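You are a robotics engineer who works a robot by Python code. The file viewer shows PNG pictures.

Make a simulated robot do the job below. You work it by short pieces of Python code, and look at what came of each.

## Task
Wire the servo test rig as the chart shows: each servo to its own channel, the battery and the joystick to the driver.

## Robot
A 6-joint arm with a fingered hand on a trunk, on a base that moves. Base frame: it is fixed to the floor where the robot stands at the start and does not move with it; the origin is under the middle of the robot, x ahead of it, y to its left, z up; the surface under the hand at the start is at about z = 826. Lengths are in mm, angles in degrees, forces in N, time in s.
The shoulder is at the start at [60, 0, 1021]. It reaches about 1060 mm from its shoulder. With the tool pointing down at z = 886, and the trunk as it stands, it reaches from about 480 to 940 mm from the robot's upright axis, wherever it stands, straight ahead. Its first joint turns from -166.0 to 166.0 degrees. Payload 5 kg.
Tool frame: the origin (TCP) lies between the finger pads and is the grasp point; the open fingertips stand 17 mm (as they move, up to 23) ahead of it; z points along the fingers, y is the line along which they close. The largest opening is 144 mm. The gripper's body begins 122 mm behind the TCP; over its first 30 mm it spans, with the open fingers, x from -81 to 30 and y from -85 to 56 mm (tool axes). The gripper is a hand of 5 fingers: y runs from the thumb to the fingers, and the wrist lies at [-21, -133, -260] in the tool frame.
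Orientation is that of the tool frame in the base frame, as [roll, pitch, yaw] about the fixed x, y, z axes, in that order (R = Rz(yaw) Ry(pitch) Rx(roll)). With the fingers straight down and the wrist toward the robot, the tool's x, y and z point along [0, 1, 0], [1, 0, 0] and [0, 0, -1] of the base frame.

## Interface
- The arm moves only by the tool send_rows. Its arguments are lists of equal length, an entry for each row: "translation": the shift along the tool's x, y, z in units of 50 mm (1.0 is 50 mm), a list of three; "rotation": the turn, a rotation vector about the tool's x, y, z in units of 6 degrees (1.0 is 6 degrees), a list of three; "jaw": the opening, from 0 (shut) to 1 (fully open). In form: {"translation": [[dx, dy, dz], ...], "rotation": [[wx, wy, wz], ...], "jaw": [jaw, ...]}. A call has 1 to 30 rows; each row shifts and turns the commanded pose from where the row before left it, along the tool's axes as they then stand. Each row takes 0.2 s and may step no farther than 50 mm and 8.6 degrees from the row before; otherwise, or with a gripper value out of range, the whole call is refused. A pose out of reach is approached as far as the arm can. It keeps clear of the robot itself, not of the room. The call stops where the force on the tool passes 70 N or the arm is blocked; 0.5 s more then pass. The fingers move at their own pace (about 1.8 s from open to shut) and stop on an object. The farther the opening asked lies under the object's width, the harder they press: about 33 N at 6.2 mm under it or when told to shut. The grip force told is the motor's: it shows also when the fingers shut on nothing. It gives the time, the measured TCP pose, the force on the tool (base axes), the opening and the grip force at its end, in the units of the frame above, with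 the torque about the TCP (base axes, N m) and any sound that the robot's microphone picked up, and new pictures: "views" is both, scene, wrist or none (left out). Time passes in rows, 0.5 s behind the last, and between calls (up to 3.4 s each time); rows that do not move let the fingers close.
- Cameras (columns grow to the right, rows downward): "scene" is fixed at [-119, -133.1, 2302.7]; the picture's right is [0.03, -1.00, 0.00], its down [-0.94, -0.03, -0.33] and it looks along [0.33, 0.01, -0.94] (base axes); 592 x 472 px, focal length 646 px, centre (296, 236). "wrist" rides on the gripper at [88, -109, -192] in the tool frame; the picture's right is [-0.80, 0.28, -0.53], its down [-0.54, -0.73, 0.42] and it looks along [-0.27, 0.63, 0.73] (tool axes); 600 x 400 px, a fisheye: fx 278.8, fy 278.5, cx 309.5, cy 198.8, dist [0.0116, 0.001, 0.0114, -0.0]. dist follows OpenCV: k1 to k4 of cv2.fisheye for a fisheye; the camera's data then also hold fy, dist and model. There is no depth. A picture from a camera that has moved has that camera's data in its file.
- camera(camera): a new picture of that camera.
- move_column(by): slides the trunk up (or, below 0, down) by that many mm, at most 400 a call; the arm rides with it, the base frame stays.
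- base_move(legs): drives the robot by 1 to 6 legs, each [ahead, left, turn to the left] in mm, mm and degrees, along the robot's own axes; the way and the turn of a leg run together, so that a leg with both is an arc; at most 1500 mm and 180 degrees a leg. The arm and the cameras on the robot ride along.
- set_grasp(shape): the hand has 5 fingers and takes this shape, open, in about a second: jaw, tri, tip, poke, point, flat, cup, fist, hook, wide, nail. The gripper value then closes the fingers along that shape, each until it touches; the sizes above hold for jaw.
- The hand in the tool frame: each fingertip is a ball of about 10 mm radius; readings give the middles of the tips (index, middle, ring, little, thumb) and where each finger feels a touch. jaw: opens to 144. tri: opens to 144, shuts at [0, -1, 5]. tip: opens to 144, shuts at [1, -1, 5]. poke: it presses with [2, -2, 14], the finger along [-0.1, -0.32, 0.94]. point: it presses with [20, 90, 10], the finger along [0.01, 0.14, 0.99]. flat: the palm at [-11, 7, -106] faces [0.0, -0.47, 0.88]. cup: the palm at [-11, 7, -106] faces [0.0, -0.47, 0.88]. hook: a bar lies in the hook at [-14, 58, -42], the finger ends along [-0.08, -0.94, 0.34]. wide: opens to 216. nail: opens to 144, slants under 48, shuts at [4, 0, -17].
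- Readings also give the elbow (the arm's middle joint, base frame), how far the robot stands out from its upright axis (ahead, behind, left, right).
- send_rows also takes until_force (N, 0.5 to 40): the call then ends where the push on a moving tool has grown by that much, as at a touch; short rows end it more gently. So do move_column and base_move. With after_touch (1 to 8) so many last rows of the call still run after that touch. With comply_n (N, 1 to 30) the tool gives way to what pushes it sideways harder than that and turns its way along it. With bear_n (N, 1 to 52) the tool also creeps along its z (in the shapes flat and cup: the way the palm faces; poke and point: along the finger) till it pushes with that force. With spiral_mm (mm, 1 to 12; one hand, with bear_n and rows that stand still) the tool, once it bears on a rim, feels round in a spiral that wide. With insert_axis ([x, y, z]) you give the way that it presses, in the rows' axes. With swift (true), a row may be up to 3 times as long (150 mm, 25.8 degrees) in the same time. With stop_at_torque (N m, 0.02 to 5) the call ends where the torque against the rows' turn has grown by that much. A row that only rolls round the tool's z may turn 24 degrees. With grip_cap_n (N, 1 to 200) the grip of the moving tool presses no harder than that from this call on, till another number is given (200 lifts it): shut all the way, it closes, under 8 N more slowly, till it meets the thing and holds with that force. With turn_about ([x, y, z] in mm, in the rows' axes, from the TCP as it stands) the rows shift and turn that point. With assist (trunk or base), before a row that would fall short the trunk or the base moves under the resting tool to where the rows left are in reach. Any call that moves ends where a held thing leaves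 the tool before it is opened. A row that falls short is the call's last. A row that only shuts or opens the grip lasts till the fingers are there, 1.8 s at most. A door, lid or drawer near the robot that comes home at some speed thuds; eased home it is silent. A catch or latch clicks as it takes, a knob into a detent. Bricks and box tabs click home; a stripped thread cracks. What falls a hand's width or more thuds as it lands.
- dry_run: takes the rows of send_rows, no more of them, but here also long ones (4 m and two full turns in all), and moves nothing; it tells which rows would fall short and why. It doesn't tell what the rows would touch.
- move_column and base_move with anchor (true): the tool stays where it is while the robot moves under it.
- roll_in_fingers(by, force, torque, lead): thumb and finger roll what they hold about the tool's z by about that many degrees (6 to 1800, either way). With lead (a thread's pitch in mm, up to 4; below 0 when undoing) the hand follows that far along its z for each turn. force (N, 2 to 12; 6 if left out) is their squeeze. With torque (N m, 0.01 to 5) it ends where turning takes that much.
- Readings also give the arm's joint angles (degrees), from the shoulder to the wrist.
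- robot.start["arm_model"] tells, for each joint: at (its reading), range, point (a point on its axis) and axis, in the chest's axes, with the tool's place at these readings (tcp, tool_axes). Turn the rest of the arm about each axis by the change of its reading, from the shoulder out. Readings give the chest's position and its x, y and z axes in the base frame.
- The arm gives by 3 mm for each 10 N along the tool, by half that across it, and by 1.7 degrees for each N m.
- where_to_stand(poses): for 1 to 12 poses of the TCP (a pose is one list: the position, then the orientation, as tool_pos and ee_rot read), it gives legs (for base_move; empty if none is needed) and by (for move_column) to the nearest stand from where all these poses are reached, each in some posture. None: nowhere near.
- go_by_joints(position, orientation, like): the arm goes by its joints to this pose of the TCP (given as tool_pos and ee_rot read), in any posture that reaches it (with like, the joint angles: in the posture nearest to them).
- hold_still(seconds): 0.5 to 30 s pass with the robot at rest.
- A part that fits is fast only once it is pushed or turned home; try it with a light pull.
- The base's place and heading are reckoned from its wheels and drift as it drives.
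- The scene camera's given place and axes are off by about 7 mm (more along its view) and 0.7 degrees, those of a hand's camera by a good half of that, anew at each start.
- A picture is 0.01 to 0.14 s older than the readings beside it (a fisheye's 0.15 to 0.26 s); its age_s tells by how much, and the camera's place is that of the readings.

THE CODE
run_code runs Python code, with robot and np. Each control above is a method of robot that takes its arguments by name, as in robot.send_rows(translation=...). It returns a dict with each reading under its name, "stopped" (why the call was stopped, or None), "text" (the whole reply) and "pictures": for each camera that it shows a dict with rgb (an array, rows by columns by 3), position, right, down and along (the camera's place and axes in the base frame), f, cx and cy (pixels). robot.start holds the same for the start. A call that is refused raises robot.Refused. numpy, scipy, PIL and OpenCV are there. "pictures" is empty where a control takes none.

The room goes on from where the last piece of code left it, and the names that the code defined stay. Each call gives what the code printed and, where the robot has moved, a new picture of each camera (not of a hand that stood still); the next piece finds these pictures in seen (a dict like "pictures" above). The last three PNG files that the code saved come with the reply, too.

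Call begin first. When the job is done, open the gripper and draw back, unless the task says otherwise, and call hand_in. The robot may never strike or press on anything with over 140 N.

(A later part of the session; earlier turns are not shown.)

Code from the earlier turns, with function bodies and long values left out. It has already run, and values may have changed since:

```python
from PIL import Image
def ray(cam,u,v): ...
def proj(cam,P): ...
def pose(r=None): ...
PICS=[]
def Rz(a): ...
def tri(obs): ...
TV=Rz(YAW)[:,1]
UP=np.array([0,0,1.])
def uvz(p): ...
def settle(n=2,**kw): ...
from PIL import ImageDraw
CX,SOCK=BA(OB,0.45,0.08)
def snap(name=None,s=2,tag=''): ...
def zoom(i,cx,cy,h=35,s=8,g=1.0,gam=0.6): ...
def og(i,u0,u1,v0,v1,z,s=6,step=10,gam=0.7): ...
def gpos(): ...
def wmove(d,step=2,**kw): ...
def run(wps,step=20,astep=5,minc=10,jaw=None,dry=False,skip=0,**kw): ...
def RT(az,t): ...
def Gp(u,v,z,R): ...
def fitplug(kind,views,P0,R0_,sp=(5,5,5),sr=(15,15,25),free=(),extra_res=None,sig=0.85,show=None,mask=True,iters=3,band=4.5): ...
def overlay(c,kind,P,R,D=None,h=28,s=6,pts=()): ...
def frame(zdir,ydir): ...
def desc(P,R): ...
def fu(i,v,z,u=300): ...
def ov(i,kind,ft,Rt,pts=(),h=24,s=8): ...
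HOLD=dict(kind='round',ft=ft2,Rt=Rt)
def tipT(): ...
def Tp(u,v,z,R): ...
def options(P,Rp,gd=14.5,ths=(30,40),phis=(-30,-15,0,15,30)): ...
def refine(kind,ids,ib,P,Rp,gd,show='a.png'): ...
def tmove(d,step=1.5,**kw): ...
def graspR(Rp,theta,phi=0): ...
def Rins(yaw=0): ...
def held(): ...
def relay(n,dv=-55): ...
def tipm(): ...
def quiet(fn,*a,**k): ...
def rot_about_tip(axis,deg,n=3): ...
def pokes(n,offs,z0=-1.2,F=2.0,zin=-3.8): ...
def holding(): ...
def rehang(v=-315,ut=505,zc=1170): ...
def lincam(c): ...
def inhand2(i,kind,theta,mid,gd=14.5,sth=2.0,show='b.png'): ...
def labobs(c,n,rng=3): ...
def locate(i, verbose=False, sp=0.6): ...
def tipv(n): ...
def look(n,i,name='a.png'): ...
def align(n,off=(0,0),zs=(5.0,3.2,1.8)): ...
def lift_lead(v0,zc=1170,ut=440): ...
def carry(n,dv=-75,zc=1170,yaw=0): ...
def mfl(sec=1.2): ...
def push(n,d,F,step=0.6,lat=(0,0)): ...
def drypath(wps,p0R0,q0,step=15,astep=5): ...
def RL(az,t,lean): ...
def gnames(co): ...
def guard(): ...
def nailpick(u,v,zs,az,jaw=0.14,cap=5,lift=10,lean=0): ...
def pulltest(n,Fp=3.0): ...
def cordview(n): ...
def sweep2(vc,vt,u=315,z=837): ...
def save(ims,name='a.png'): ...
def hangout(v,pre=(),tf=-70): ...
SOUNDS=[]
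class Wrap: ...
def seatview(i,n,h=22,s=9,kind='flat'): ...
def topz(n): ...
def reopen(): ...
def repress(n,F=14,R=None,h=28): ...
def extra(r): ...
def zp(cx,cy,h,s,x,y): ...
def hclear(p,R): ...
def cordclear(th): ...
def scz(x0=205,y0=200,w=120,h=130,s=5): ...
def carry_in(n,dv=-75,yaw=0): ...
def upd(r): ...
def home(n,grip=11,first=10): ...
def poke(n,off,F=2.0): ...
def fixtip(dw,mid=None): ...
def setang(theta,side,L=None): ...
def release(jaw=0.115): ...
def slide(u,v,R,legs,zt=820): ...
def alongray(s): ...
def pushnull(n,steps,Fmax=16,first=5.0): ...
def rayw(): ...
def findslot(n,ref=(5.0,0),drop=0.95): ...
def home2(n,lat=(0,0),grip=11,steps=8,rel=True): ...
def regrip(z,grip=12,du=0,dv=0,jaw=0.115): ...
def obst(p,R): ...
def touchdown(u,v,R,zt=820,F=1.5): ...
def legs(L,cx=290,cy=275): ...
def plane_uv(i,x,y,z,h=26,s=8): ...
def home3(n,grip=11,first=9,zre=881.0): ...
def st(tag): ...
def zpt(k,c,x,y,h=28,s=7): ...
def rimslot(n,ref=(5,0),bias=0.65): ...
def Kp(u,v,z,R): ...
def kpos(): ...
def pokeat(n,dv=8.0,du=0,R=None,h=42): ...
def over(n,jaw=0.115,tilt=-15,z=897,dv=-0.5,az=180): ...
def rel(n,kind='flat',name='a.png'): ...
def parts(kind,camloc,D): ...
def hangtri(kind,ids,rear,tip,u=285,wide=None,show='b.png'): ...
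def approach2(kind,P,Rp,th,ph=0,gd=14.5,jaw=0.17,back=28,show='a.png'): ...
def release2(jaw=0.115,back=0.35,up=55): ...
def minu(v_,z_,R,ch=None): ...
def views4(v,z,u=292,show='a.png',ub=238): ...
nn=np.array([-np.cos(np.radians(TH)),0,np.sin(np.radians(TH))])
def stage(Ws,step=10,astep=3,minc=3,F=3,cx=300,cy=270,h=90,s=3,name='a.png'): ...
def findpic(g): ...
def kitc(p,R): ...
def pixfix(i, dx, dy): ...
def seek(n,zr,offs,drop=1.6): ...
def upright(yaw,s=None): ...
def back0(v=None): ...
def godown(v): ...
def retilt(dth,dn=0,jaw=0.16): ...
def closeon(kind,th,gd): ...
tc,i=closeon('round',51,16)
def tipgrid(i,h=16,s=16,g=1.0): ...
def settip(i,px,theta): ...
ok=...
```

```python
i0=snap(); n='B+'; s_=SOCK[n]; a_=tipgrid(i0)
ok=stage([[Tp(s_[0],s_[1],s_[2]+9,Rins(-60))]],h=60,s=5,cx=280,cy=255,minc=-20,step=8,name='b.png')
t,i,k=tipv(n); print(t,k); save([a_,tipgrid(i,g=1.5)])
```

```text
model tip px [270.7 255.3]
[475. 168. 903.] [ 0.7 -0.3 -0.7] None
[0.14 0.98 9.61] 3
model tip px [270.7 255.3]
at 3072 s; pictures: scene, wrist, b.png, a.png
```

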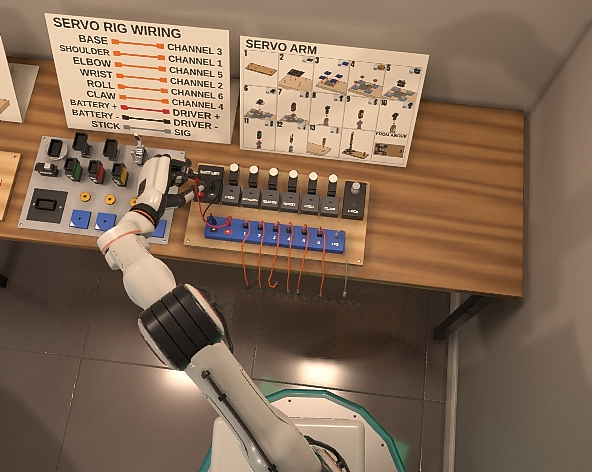

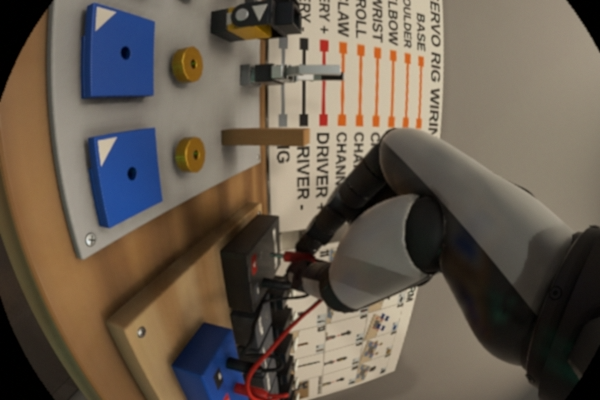

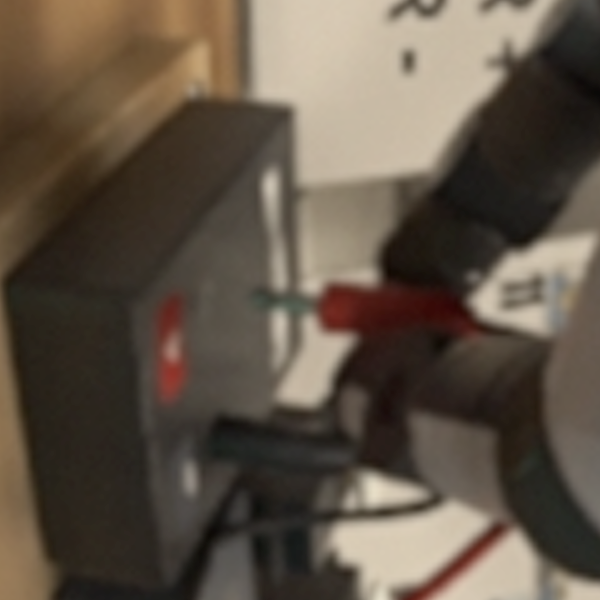

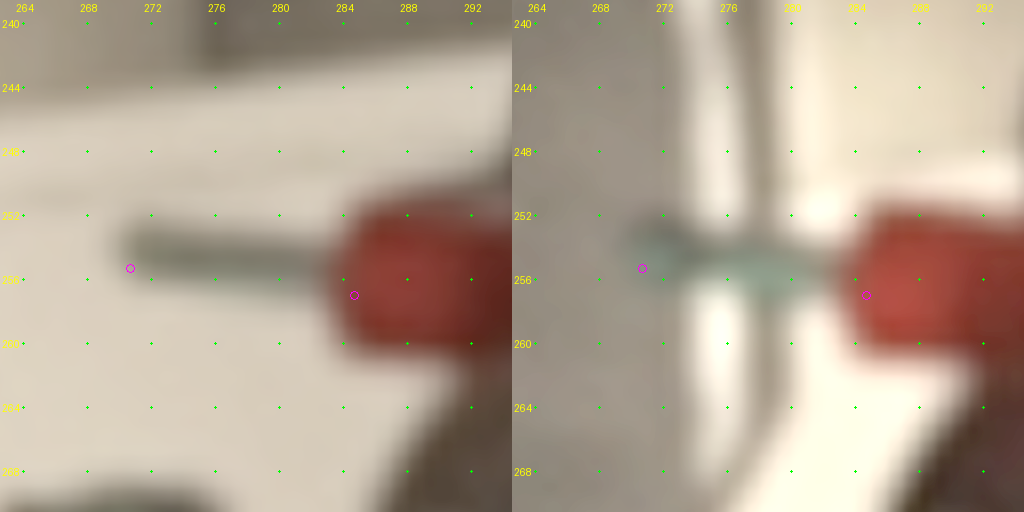

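```python
HOLD['mid']=np.array([2.35,-2.0,3.05]); settip(i,(271.0,254.5),51); upright(-60); k0=len(SOUNDS)
def rimfix(n,yaw,ref,bias=0.3):
    t,i=align(n,ref,zs=(6,3.5)); t,f,i=poke(n,ref); look(n,i,'b.png'); zr=t[2]+0.15*f[2]; d=rayw(); s=float(np.clip((zr-bias)/(-d[2]),-6,6)); print('ray',d,'s %.1f'%s)
    quiet(wmove,[0,0,4],step=1.5); upright(yaw,s); return zr
zr=rimfix('B+',-60,(4,5))
t,f,i=poke('B+',(0,0)); look('B+',i)
```

```text
theta 51.0 side -6.9 gd 16.2 tip [24.89 -5.51 21.32]
turn 0.4
[-0.38 -0.2  -0.14] [[2.0, 2.9, 4.5], None, None, None, [2.1, -7.4, 3.1]]
aligned [4.23 5.55 3.39] 2
poke (4, 5) -> [3.23 4.8  0.5 ] 0 F [0.21 0.06 1.15] z0 0.67 
ray [ 0.83 -0.48 -0.29] s 1.3
theta 48.9 side -5.7 gd 16.6 tip [24.56 -4.96 22.43]
turn 2.5
[ 0.03 -0.16  0.24] [[2.1, 3.3, 4.4], None, None, None, [1.0, -6.9, 2.7]]
poke (0, 0) -> [-0.24 -0.59 -3.01] 2 F [-0.27  0.42  1.37] z0 -2.80
at 3087 s; pictures: scene, wrist, b.png, a.png
```

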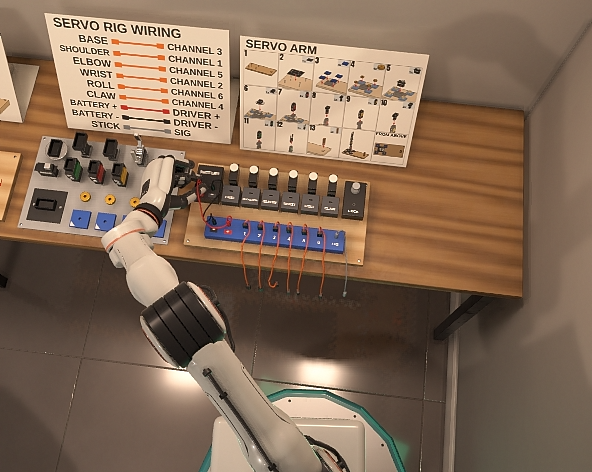

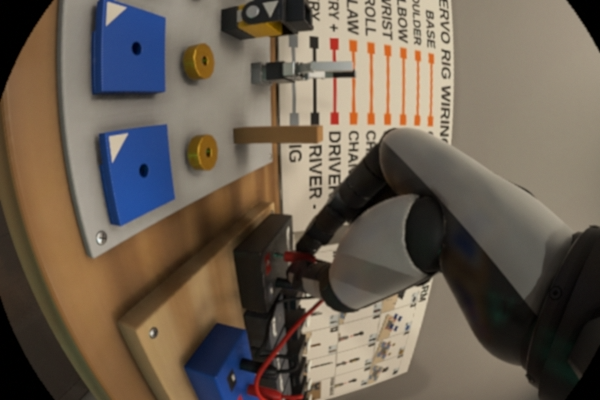

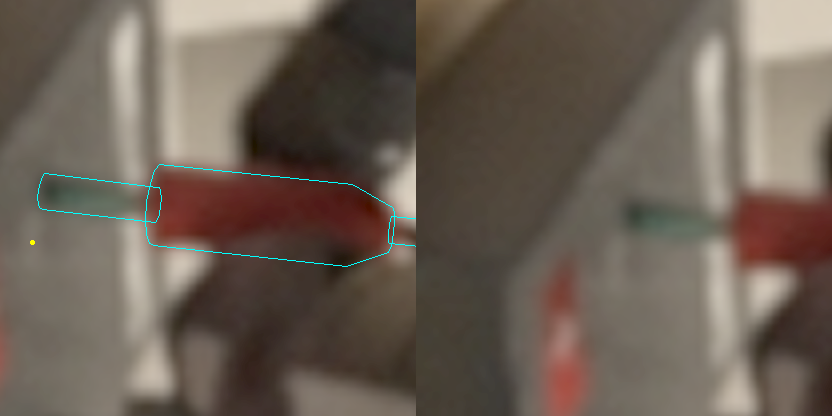

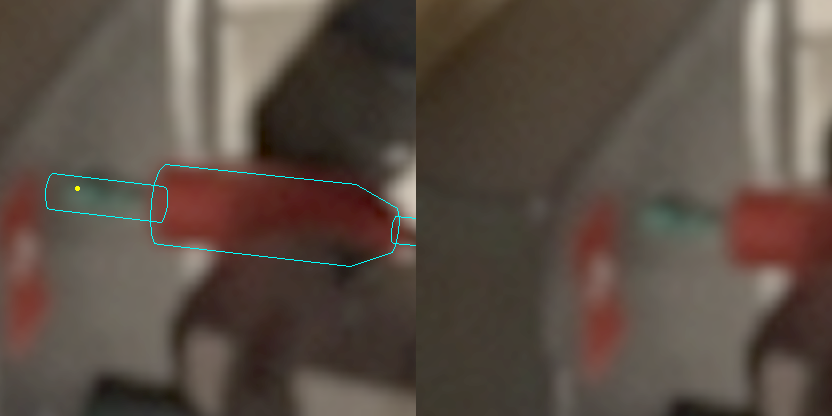

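```python
def homeq(n,d,grip=12,F=15,kind=None):
    k=len(SOUNDS); snapped=lambda:any('snap' in s[1] for s in SOUNDS[k:])
    settle(1,jaw=0,grip_cap_n=grip); r=wmove([0,0,-d],step=1.5,until_force=F); f=st('push')
    if not snapped() and held2() and gpos()[2]>SOCK[n][2]+13: r=wmove([*np.clip(f[:2]*0.3,-.8,.8),-min(4.5,gpos()[2]-SOCK[n][2]-9.5)],step=1.5,until_force=7); st('push')
    rel(n,kind or HOLD['kind']); return snapped()
def held2(): return holding()
ok=homeq('B+',16.5); print(ok)
```

```text
>> heard: snap
push [475.6  165.39 878.05] [-1.53  0.07  9.36] [2.1, 3.2, 3.8] [1.1, -7.6, 1.9] [(3090.6, 'heard: snap')]
rel [ 4.39 -1.76 14.72] 1 w 4.1
True
at 3091 s; pictures: scene, wrist, a.png
```

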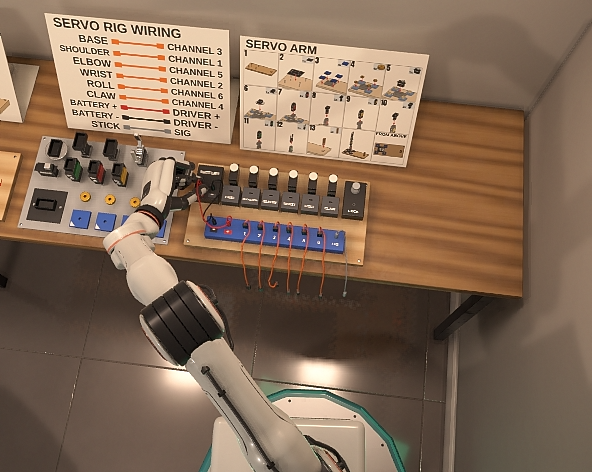

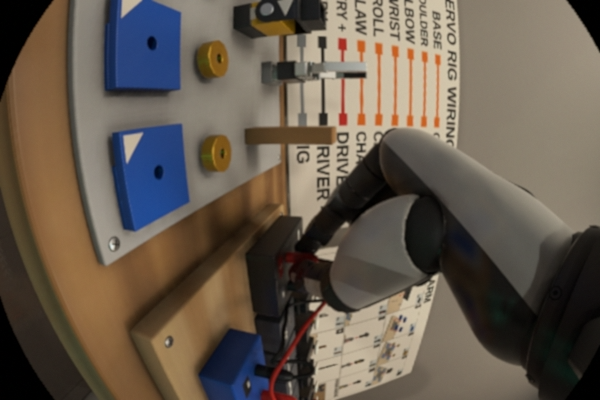

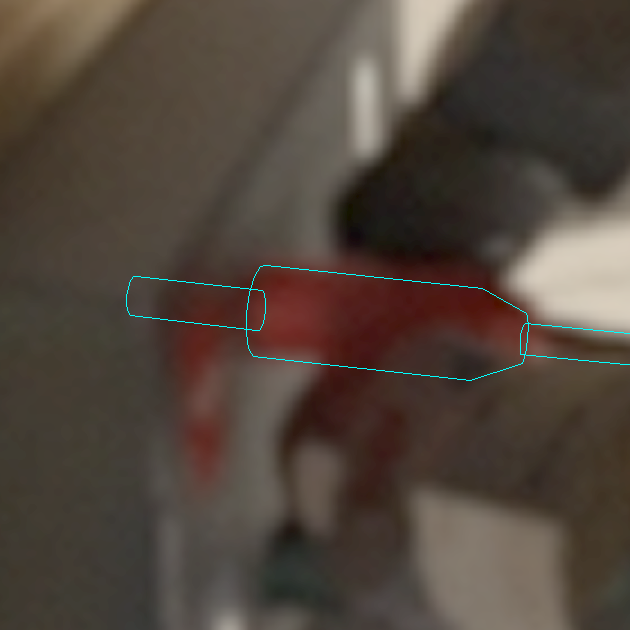

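```python
ok=release2(jaw=0.125,back=1.0,up=40); print(ok,SOUNDS[k0:]); ia=snap()
if ok:
    i=back0(130); save([og(i,360,520,20,200,864,5)],'b.png')
    godown(115); ids=views4(35,688,u=292)
```

```text
True [(3090.6, 'heard: snap')]
at 3118 s; pictures: scene, wrist, b.png, a.png
```

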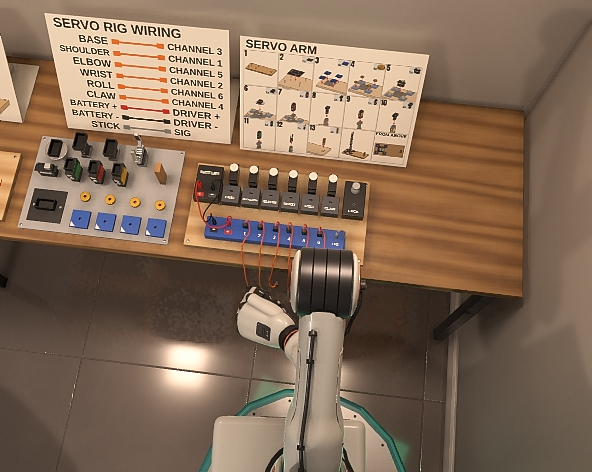

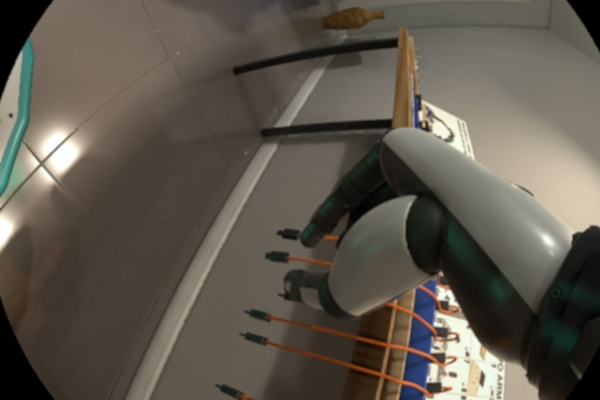

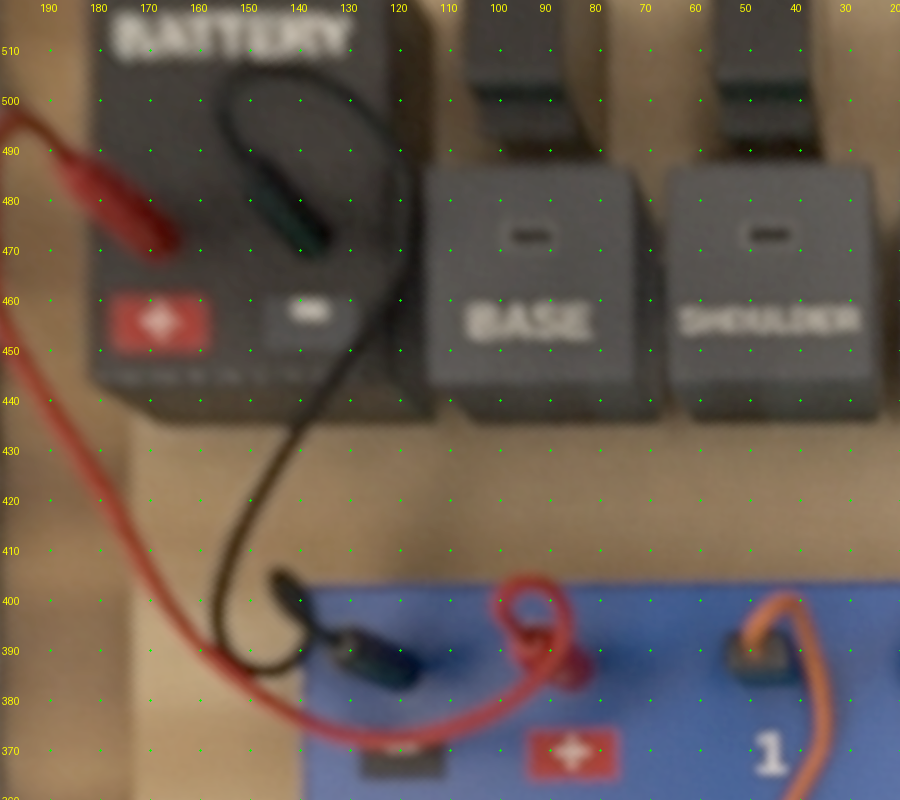

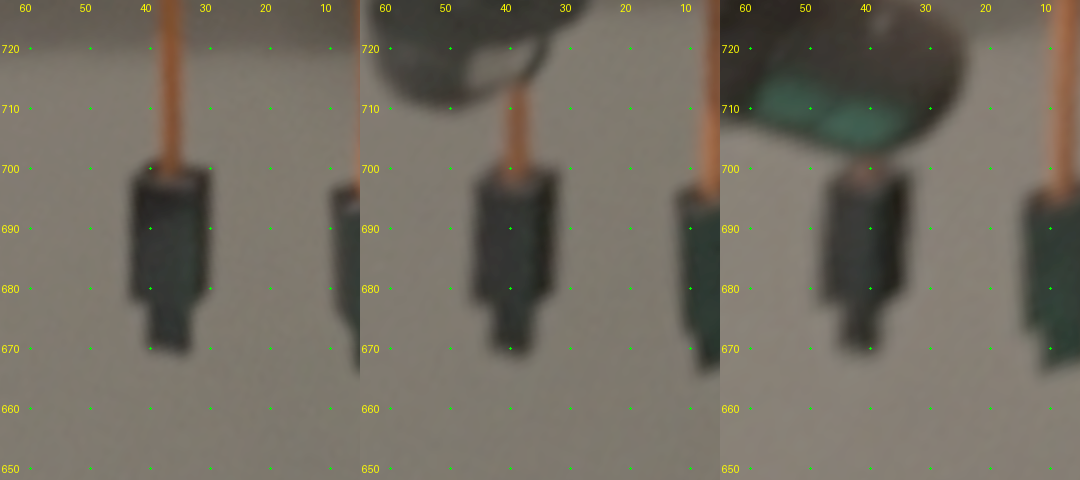

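```python
def twist(Rp):
    w=uvz(Rp[:,1]); a=np.degrees(np.arctan2(-w[0],w[1])); return (a+90)%180-90
def hangflat(ids,rear,tip,u=292,tw=(-60,-25,25,60),show='b.png'):
    A_,e1=tri([fu(i,*p,u) for i,p in zip(ids,rear) if p]); B_,e2=tri([fu(i,*p,u) for i,p in zip(ids,tip) if p]); print('rear',uvz(A_),e1,'tip',uvz(B_),e2,'len %.1f'%np.linalg.norm(B_-A_))
    ax=(B_-A_)/np.linalg.norm(B_-A_); ax=ax-UP*1.0; ax/=np.linalg.norm(ax); P0=(A_+B_)/2+ax*(13.3-7.6); res=[]
    for a in tw:
        P,Rp,D,e=fitplug('flat',ids,P0,frame(ax,Rz(a)@TV),sr=(8,8,25)); res.append((e,P,Rp)); print(a,desc(P,Rp),'twist %.0f err %.2f'%(twist(Rp),e))
    e,P,Rp=min(res,key=lambda x:x[0])
    if Rp[:,1]@TV<0: Rp=Rp@np.diag([-1,-1,1])
    save([overlay(PICS[i],'flat',P,Rp,h=22,s=9) for i in ids],show); return P,Rp
P,Rp=hangflat(ids,[(36.5,699),(39,699),(40.5,698.5)],[(37,669.5),(39.7,669.5),(41.5,669.5)])
options(P,Rp,gd=13,ths=(45,50),phis=(0,))
```

```text
rear [284.49  35.48 703.05] [0.2, 0.5, 0.3] tip [283.37  35.74 675.37] [0.2, 0.4, 0.2] len 27.7
-60 front [283.17  35.59 684.15] axis [-0.08  0.   -1.  ] wide [ 0.43  0.9  -0.03] twist -26 err 5.46
-25 front [283.18  35.59 684.15] axis [-0.08  0.   -1.  ] wide [ 0.43  0.9  -0.03] twist -26 err 5.46
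25 front [282.92  34.96 684.56] axis [-0.15 -0.03 -0.99] wide [-0.54  0.84  0.06] twist 33 err 7.37
60 front [282.9   34.95 684.56] axis [-0.15 -0.02 -0.99] wide [-0.55  0.83  0.06] twist 33 err 7.37
45 0 z [ 0.61 -0.24 -0.76] q [-25.  61. 132.  28. -81. -27.] e 0 0 (2, 14) (548, 18)
50 0 z [ 0.66 -0.27 -0.7 ] q [-28.  64. 131.  35. -88. -28.] e 0 0 (9, 12) (555, 18)
at 3118 s; pictures: b.png
```

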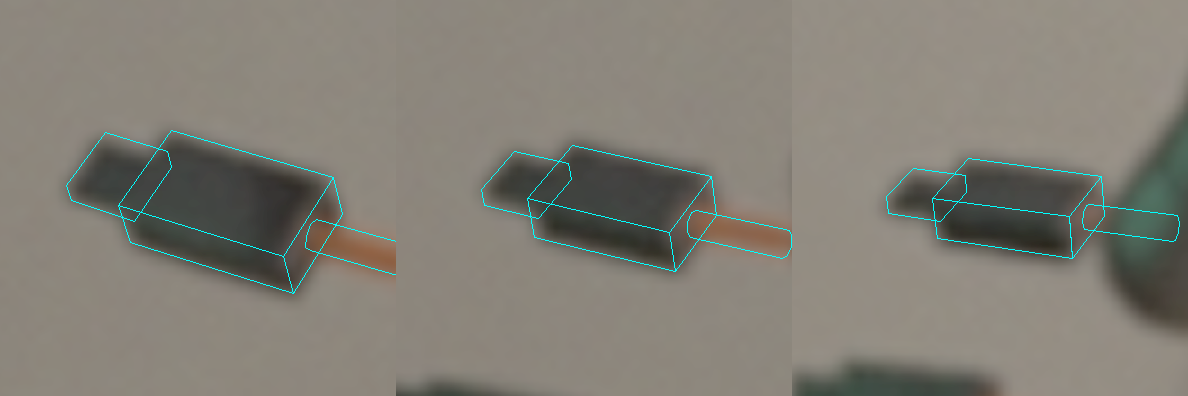

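```python
TH=53; options(P,Rp,gd=14,ths=(TH,),phis=(0,))
def pre(P,Rp,th,gd=14,back=50):
    R=graspR(Rp,th,0); g=uvz(P-Rp[:,2]*gd); run([Gp(g[0]-back,g[1]+5,g[2]+15,R)],minc=5,jaw=0.17)
pre(P,Rp,TH)
ia,ib=approach2('flat',P,Rp,TH,gd=14,jaw=0.17,show='b.png')
P,Rp,ft,Rt,off=refine('flat',ids+[ia],ib,P,Rp,14); print(mfl(0.5))
```

```text
53 0 z [ 0.7  -0.28 -0.66] q [-30.  66. 131.  40. -92. -28.] e 0 0 (12, 12) (559, 18)
off [ 1.56 -0.37  0.48] None
front [284.24  36.14 683.32] axis [-0.08  0.01 -1.  ] wide [ 0.43  0.9  -0.03] err 5.8
grip point off [2.68 1.3  1.58] axis [ 0.79 -0.11  0.6 ] wide [0.08 0.99 0.07] err 3.4
[0.51 0.13 0.19]
at 3125 s; pictures: scene, wrist, b.png, a.png
```

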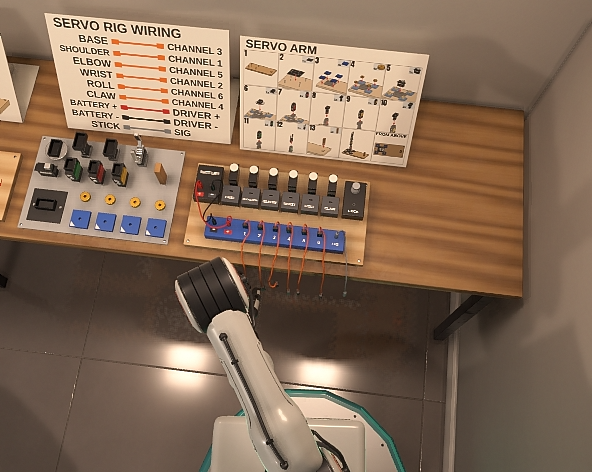

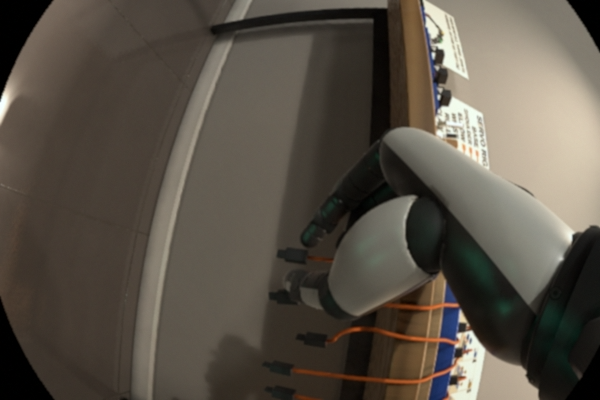

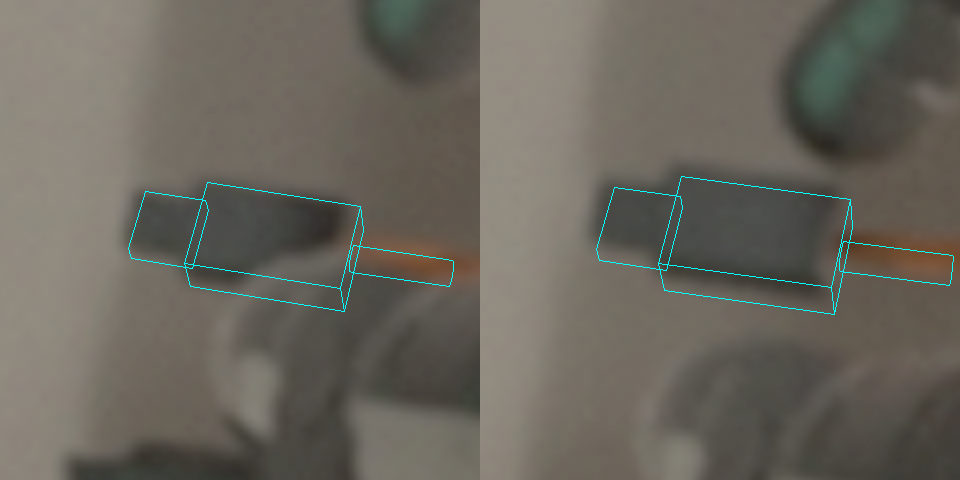

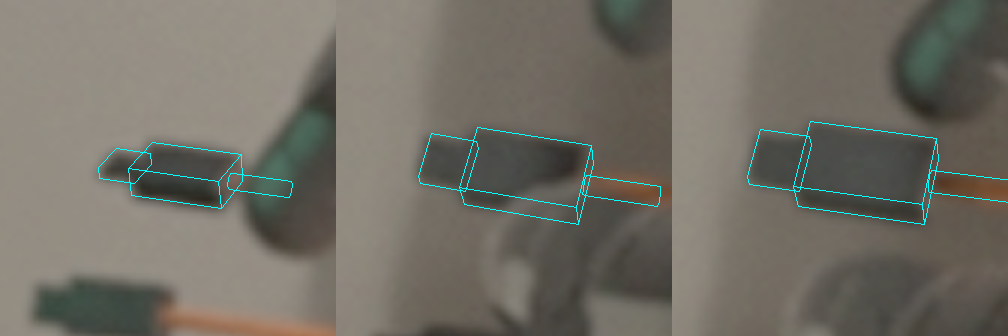

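```python
def setn(th):
    global nn; nn=np.array([-np.cos(np.radians(th)),0,np.sin(np.radians(th))])
setn(TH); tmove(off*0.85); settle(3); ib=snap(); P,Rp,ft,Rt,off=refine('flat',ids+[ia],ib,P,Rp,14,show='b.png')
if np.linalg.norm(off)>1.5: tmove(off*0.6); settle(3)
tc,i=closeon('flat',TH,14)
```

```text
front [283.99  35.99 683.5 ] axis [-0.09  0.   -1.  ] wide [ 0.43  0.9  -0.04] err 5.6
grip point off [0.07 0.88 0.18] axis [ 0.8  -0.13  0.58] wide [0.09 0.99 0.09] err 4.6
touch [ 0.7   5.17  4.95  0.88 -6.75  3.9 ] tips [  2.1  13.1   5.7  -0.5 -15.9   3.4] rel [-1.4  -7.93 -0.75  1.38  9.15  0.5 ] w 8.4 g 6.9
n off -0.1
in hand: theta 52.2 side -6.9 gd 15.0 wide [0.09 0.99 0.08] tip [18.39 -3.53 18.55] err 6.7
at 3130 s; pictures: scene, wrist, b.png, a.png
```

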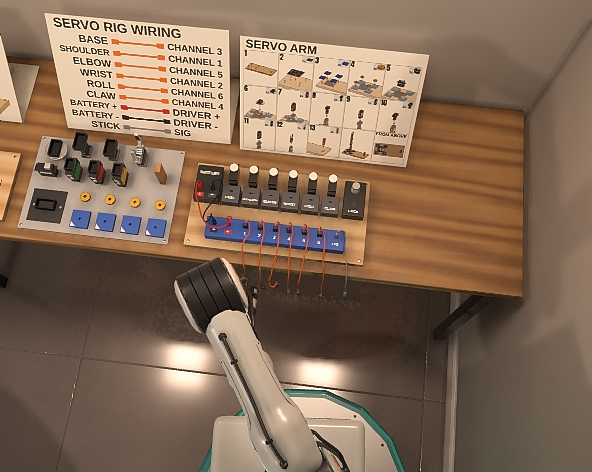

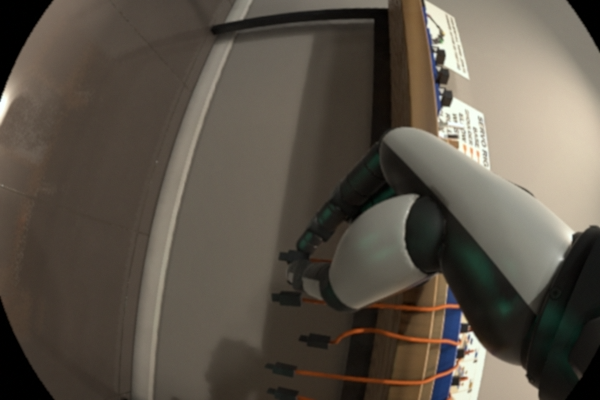

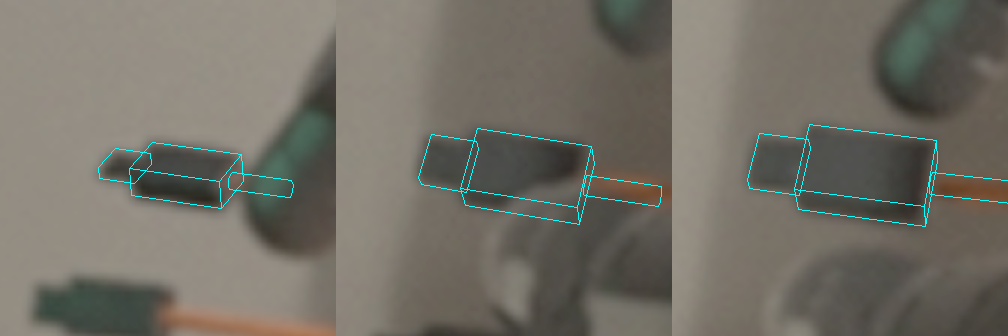

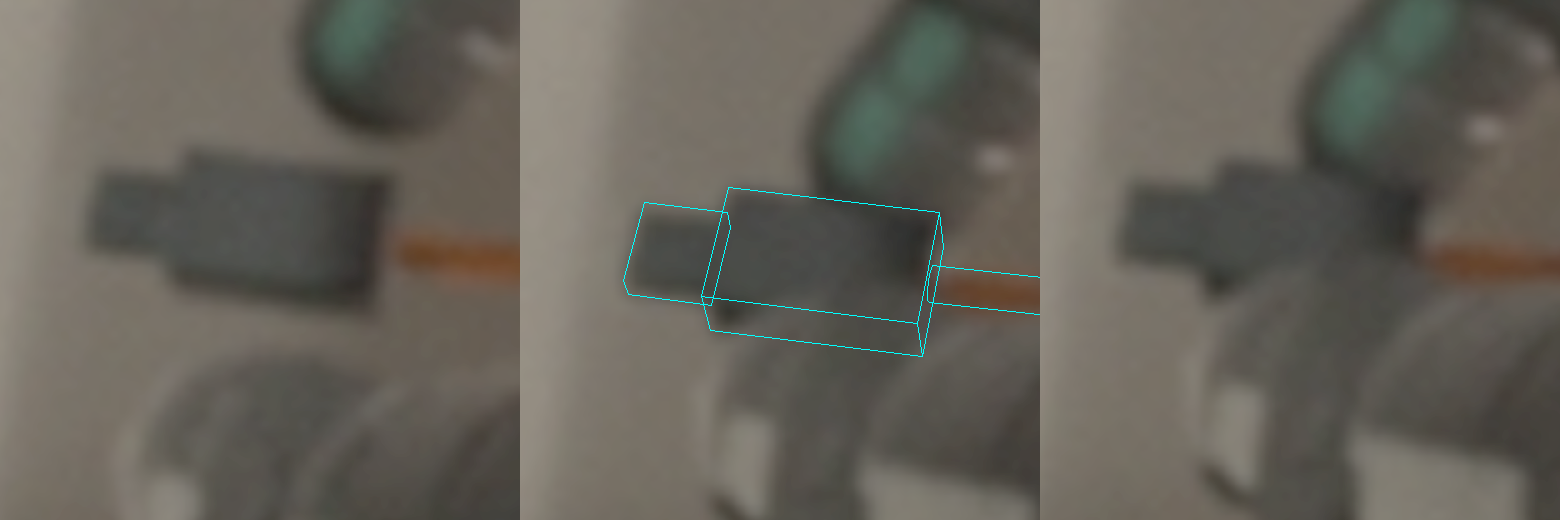

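```python
def liftflat(v0,v1):
    g=gpos(); R=pose()[1]
    ok=stage([[Gp(g[0]-14,g[1]+3,g[2]+22,R),Gp(260,v0,770,RT(178,-43))],[Gp(256,v0,815,RT(180,-33)),Gp(260,v0,860,RT(180,-29))],[Gp(282,v0,915,RT(180,-31)),Gp(325,(v0+v1)/2,975,RT(180,-36))]],name='b.png')
    return ok
ok=liftflat(48,70)
if ok: ok=stage([[Gp(390,70,1020,RT(180,-44))],[Gp(450,72,1005,RT(180,-50))],[Tp(474,60,930,Rins(0))]],h=110,s=3,cx=290,cy=280)
i=snap(); save([ov(i,'flat',HOLD['ft'],HOLD['Rt'],h=26,s=10),zoom(i,297,260,26,10)],'c.png')
```

```text
[259.  49. 771.] [-0.   0.4 -0.1] None
[261.  46. 861.] [ 0.1  0.4 -0.1] None
[325.  61. 975.] [-0.5 -0.2  0. ] None
[ 391.   72. 1019.] [-1.1  0.5  0.1] None
[ 449.   71. 1006.] [ 0.1  0.7 -0.3] None
[473.  59. 952.] [ 1.  -0.5 -0.4] None
at 3155 s; pictures: scene, wrist, b.png, a.png, c.png
```

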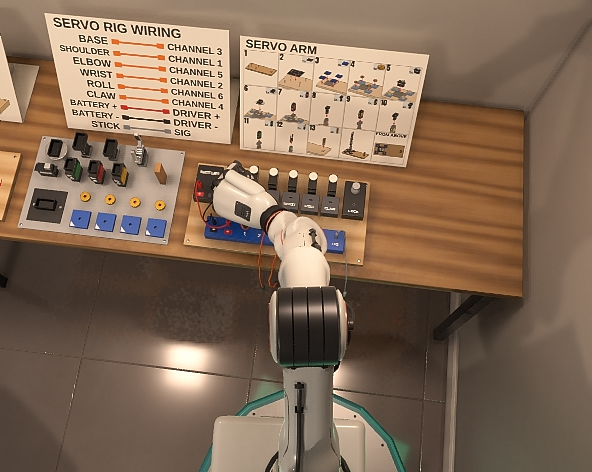

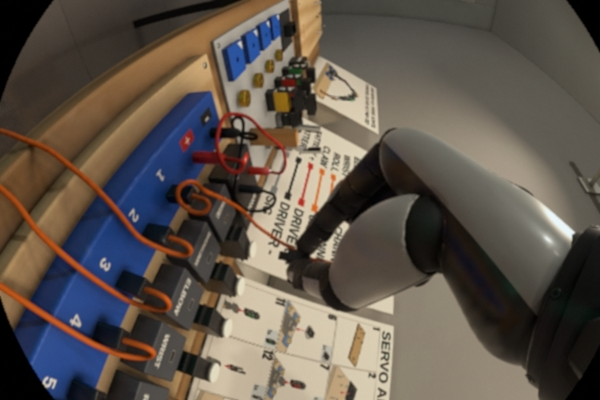

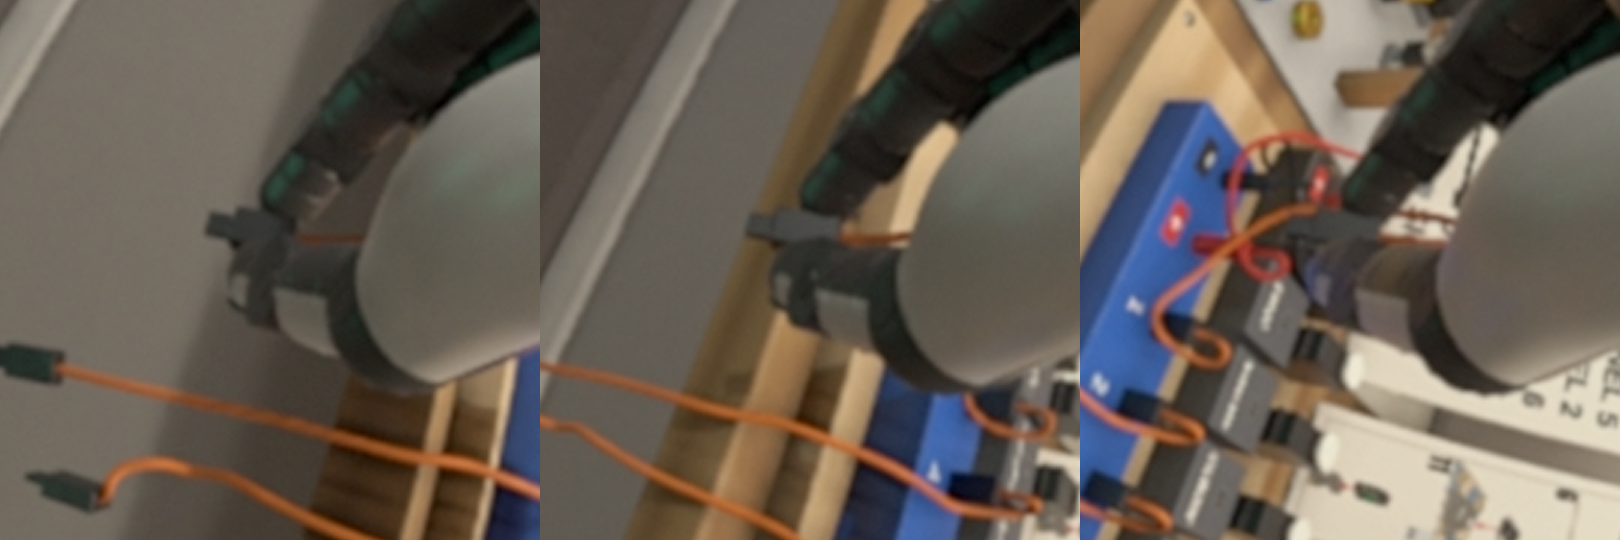

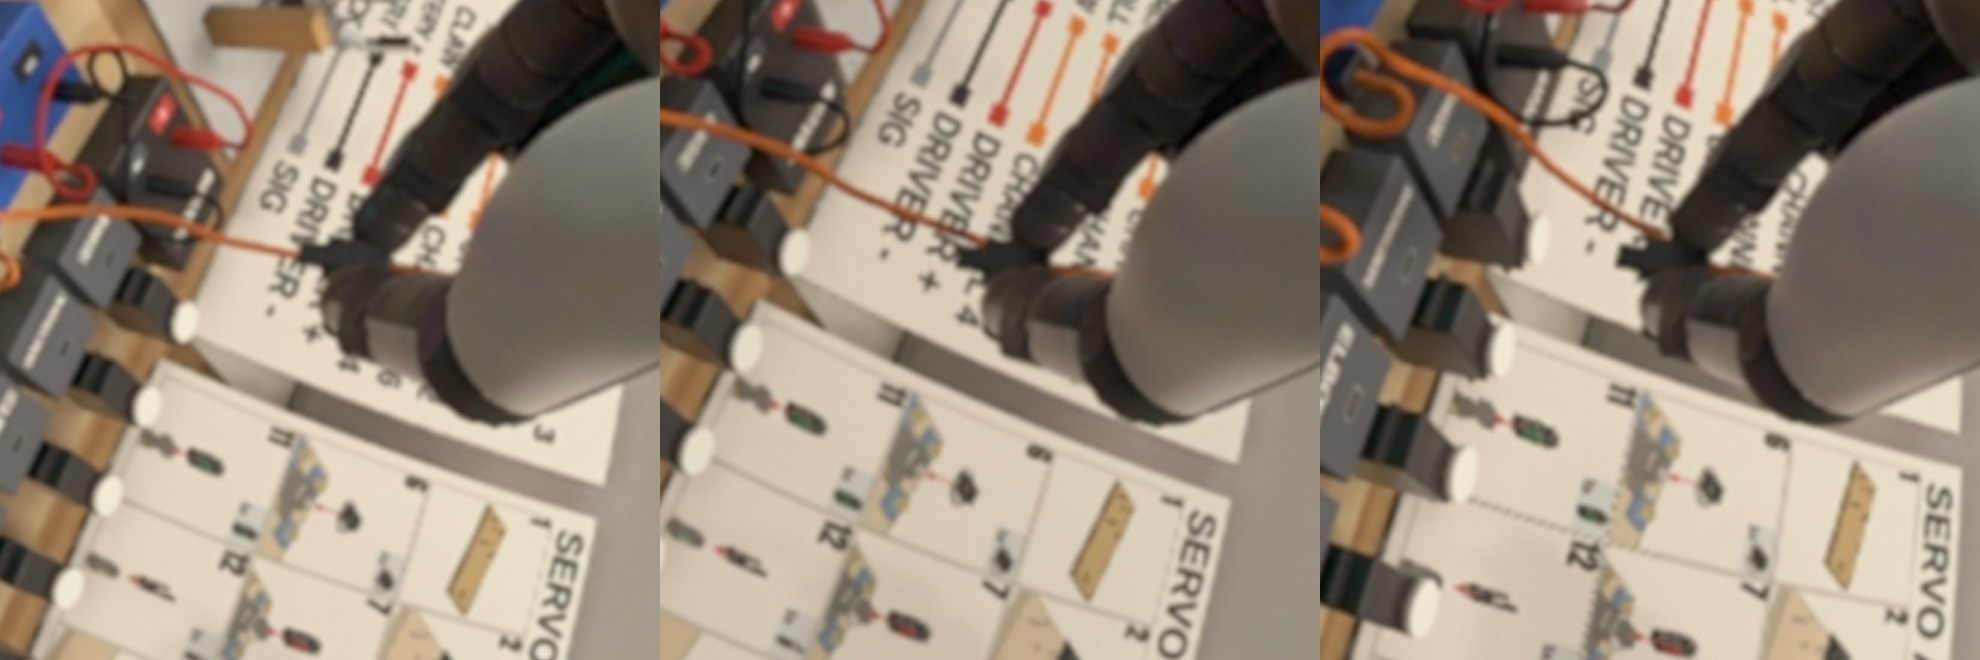

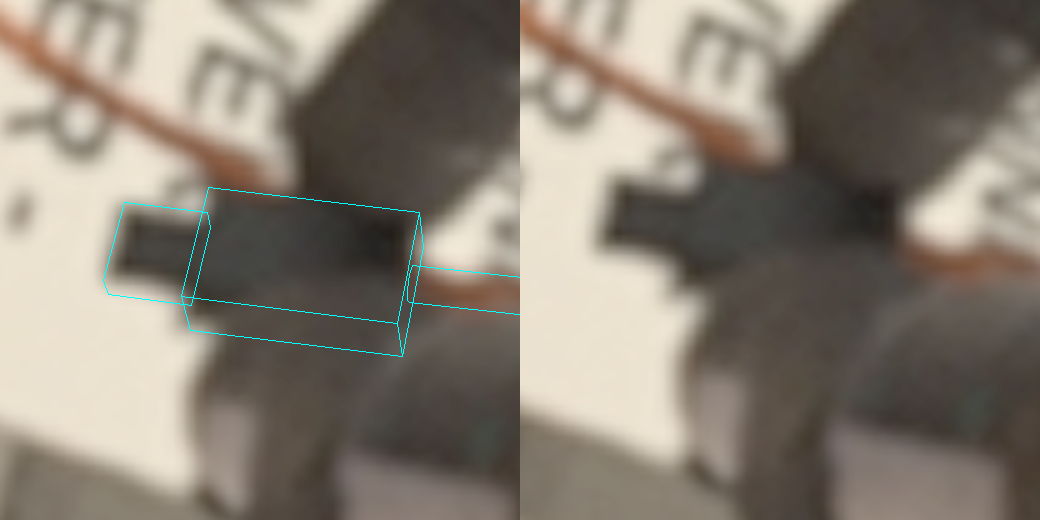

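```python
n='SHOULDER'; s_=SOCK[n]; print(obst(*Tp(*(s_-[0,0,7.6]),Rins(0))))
ok=stage([[Tp(s_[0],s_[1],s_[2]+30,Rins(0))],[Tp(s_[0],s_[1],s_[2]+9,Rins(0))]],h=80,s=5,cx=280,cy=250,minc=-20,step=8,name='b.png')
t,i,k=tipv(n); print(t,k); look(n,i)
```

```text
{'knob': (191, 6), 'servos': (10, 1), 'box': (158, 7), 'board': (29, 1), 'chart': (134, 1)}
[476.  47. 917.] [-0.   0.5  0.1] None
[474.  47. 896.] [ 1.   1.1 -0.7] None
[-0.2   0.5   9.65] 4
at 3159 s; pictures: scene, wrist, b.png, a.png
```

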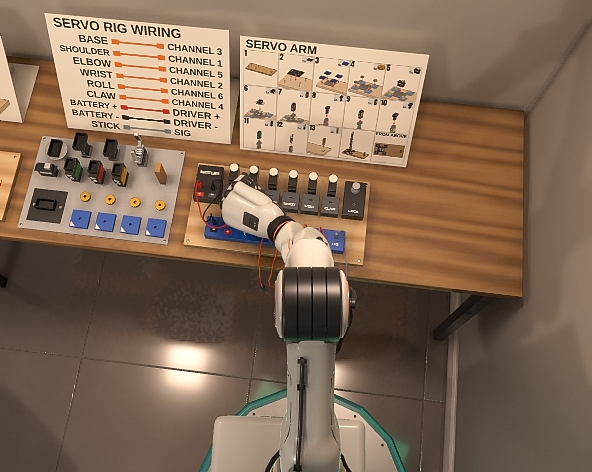

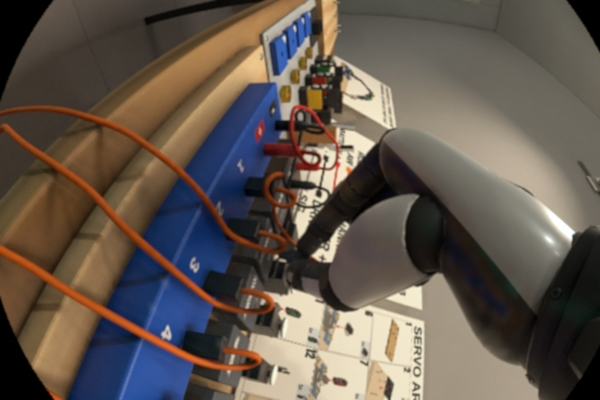

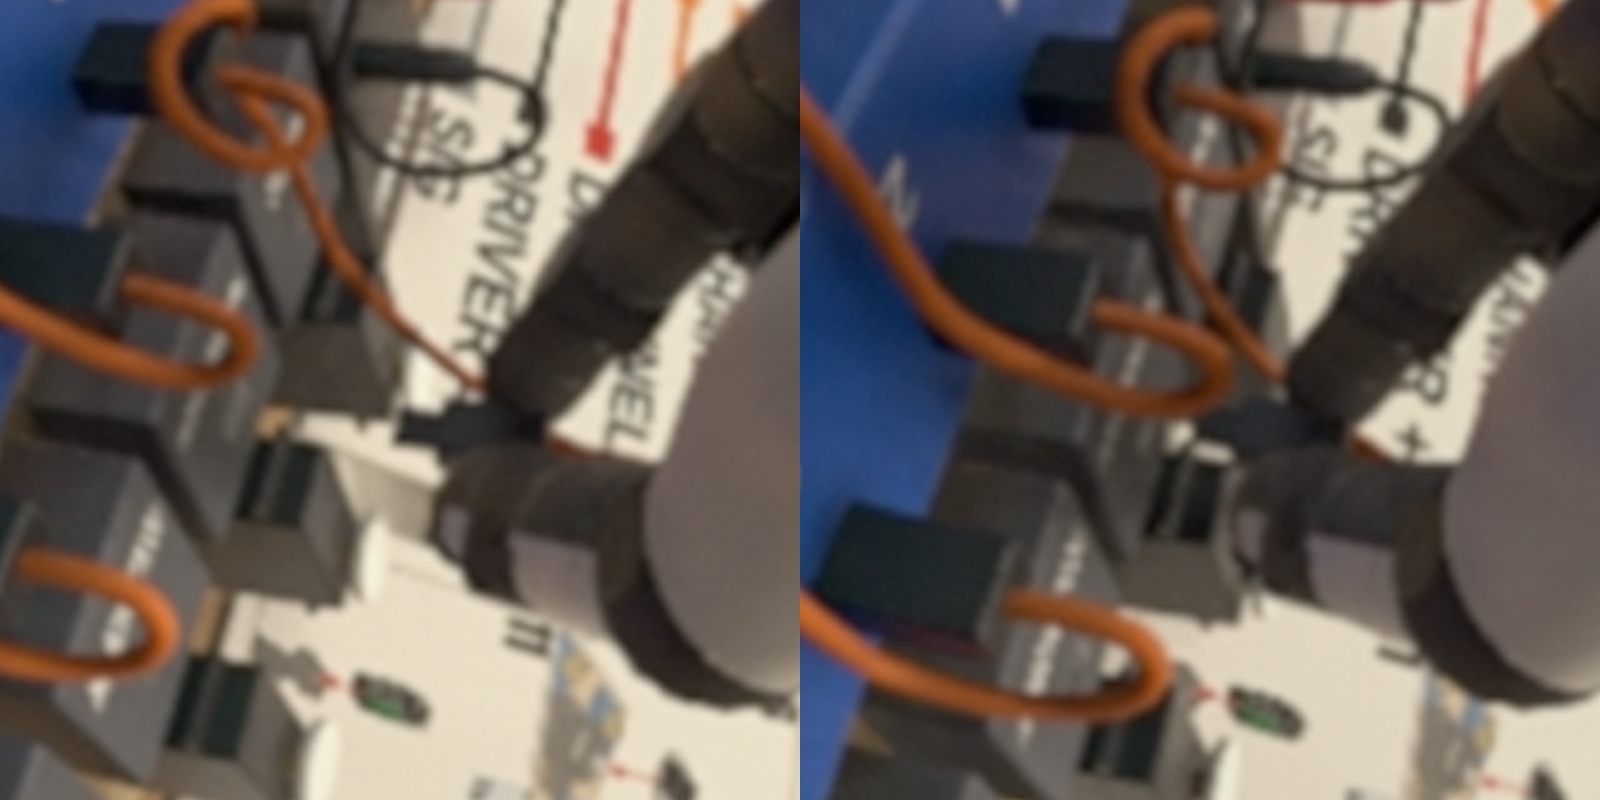

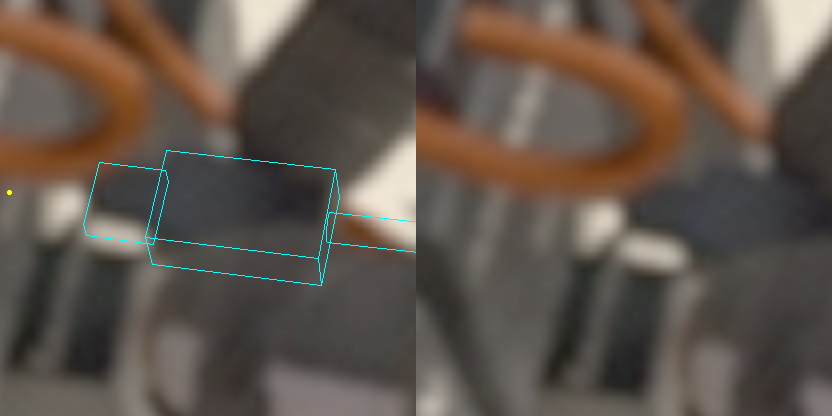

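```python
k0=len(SOUNDS)
def seekflat(n,ref=(5.0,0),offs=((0,0),(1.4,0.4),(-1.4,-0.4),(2.8,0.8),(-2.8,-0.8)),drop=0.9):
    t,i=align(n,ref,zs=(6,3.5)); t,f,i=poke(n,ref); look(n,i,'b.png'); zr=t[2]+0.15*f[2]; print('ray',rayw())
    for o in offs:
        t,f,i=poke(n,o); z=t[2]+0.15*f[2]
        if z<zr-drop: look(n,i); return True
        if not held(): break
    look(n,i); return False
print(seekflat('SHOULDER'))
```

```text
aligned [ 4.83 -0.81  3.82] 5
poke (5.0, 0) -> [4.56 0.58 0.56] 4 F [0.43 0.39 0.83] z0 0.69 
ray [ 0.84  0.48 -0.25]
poke (0, 0) -> [-0.45 -0.22 -0.23] 4 F [ 0.37 -0.26  0.92] z0 -0.09 
poke (1.4, 0.4) -> [1.61 0.76 0.74] 4 F [-0.05 -0.13  0.74] z0 0.85 
poke (-1.4, -0.4) -> [-2.3  -1.97 -0.7 ] 4 F [-0.23  0.25  0.69] z0 -0.60 
True
at 3182 s; pictures: scene, wrist, b.png, a.png
```

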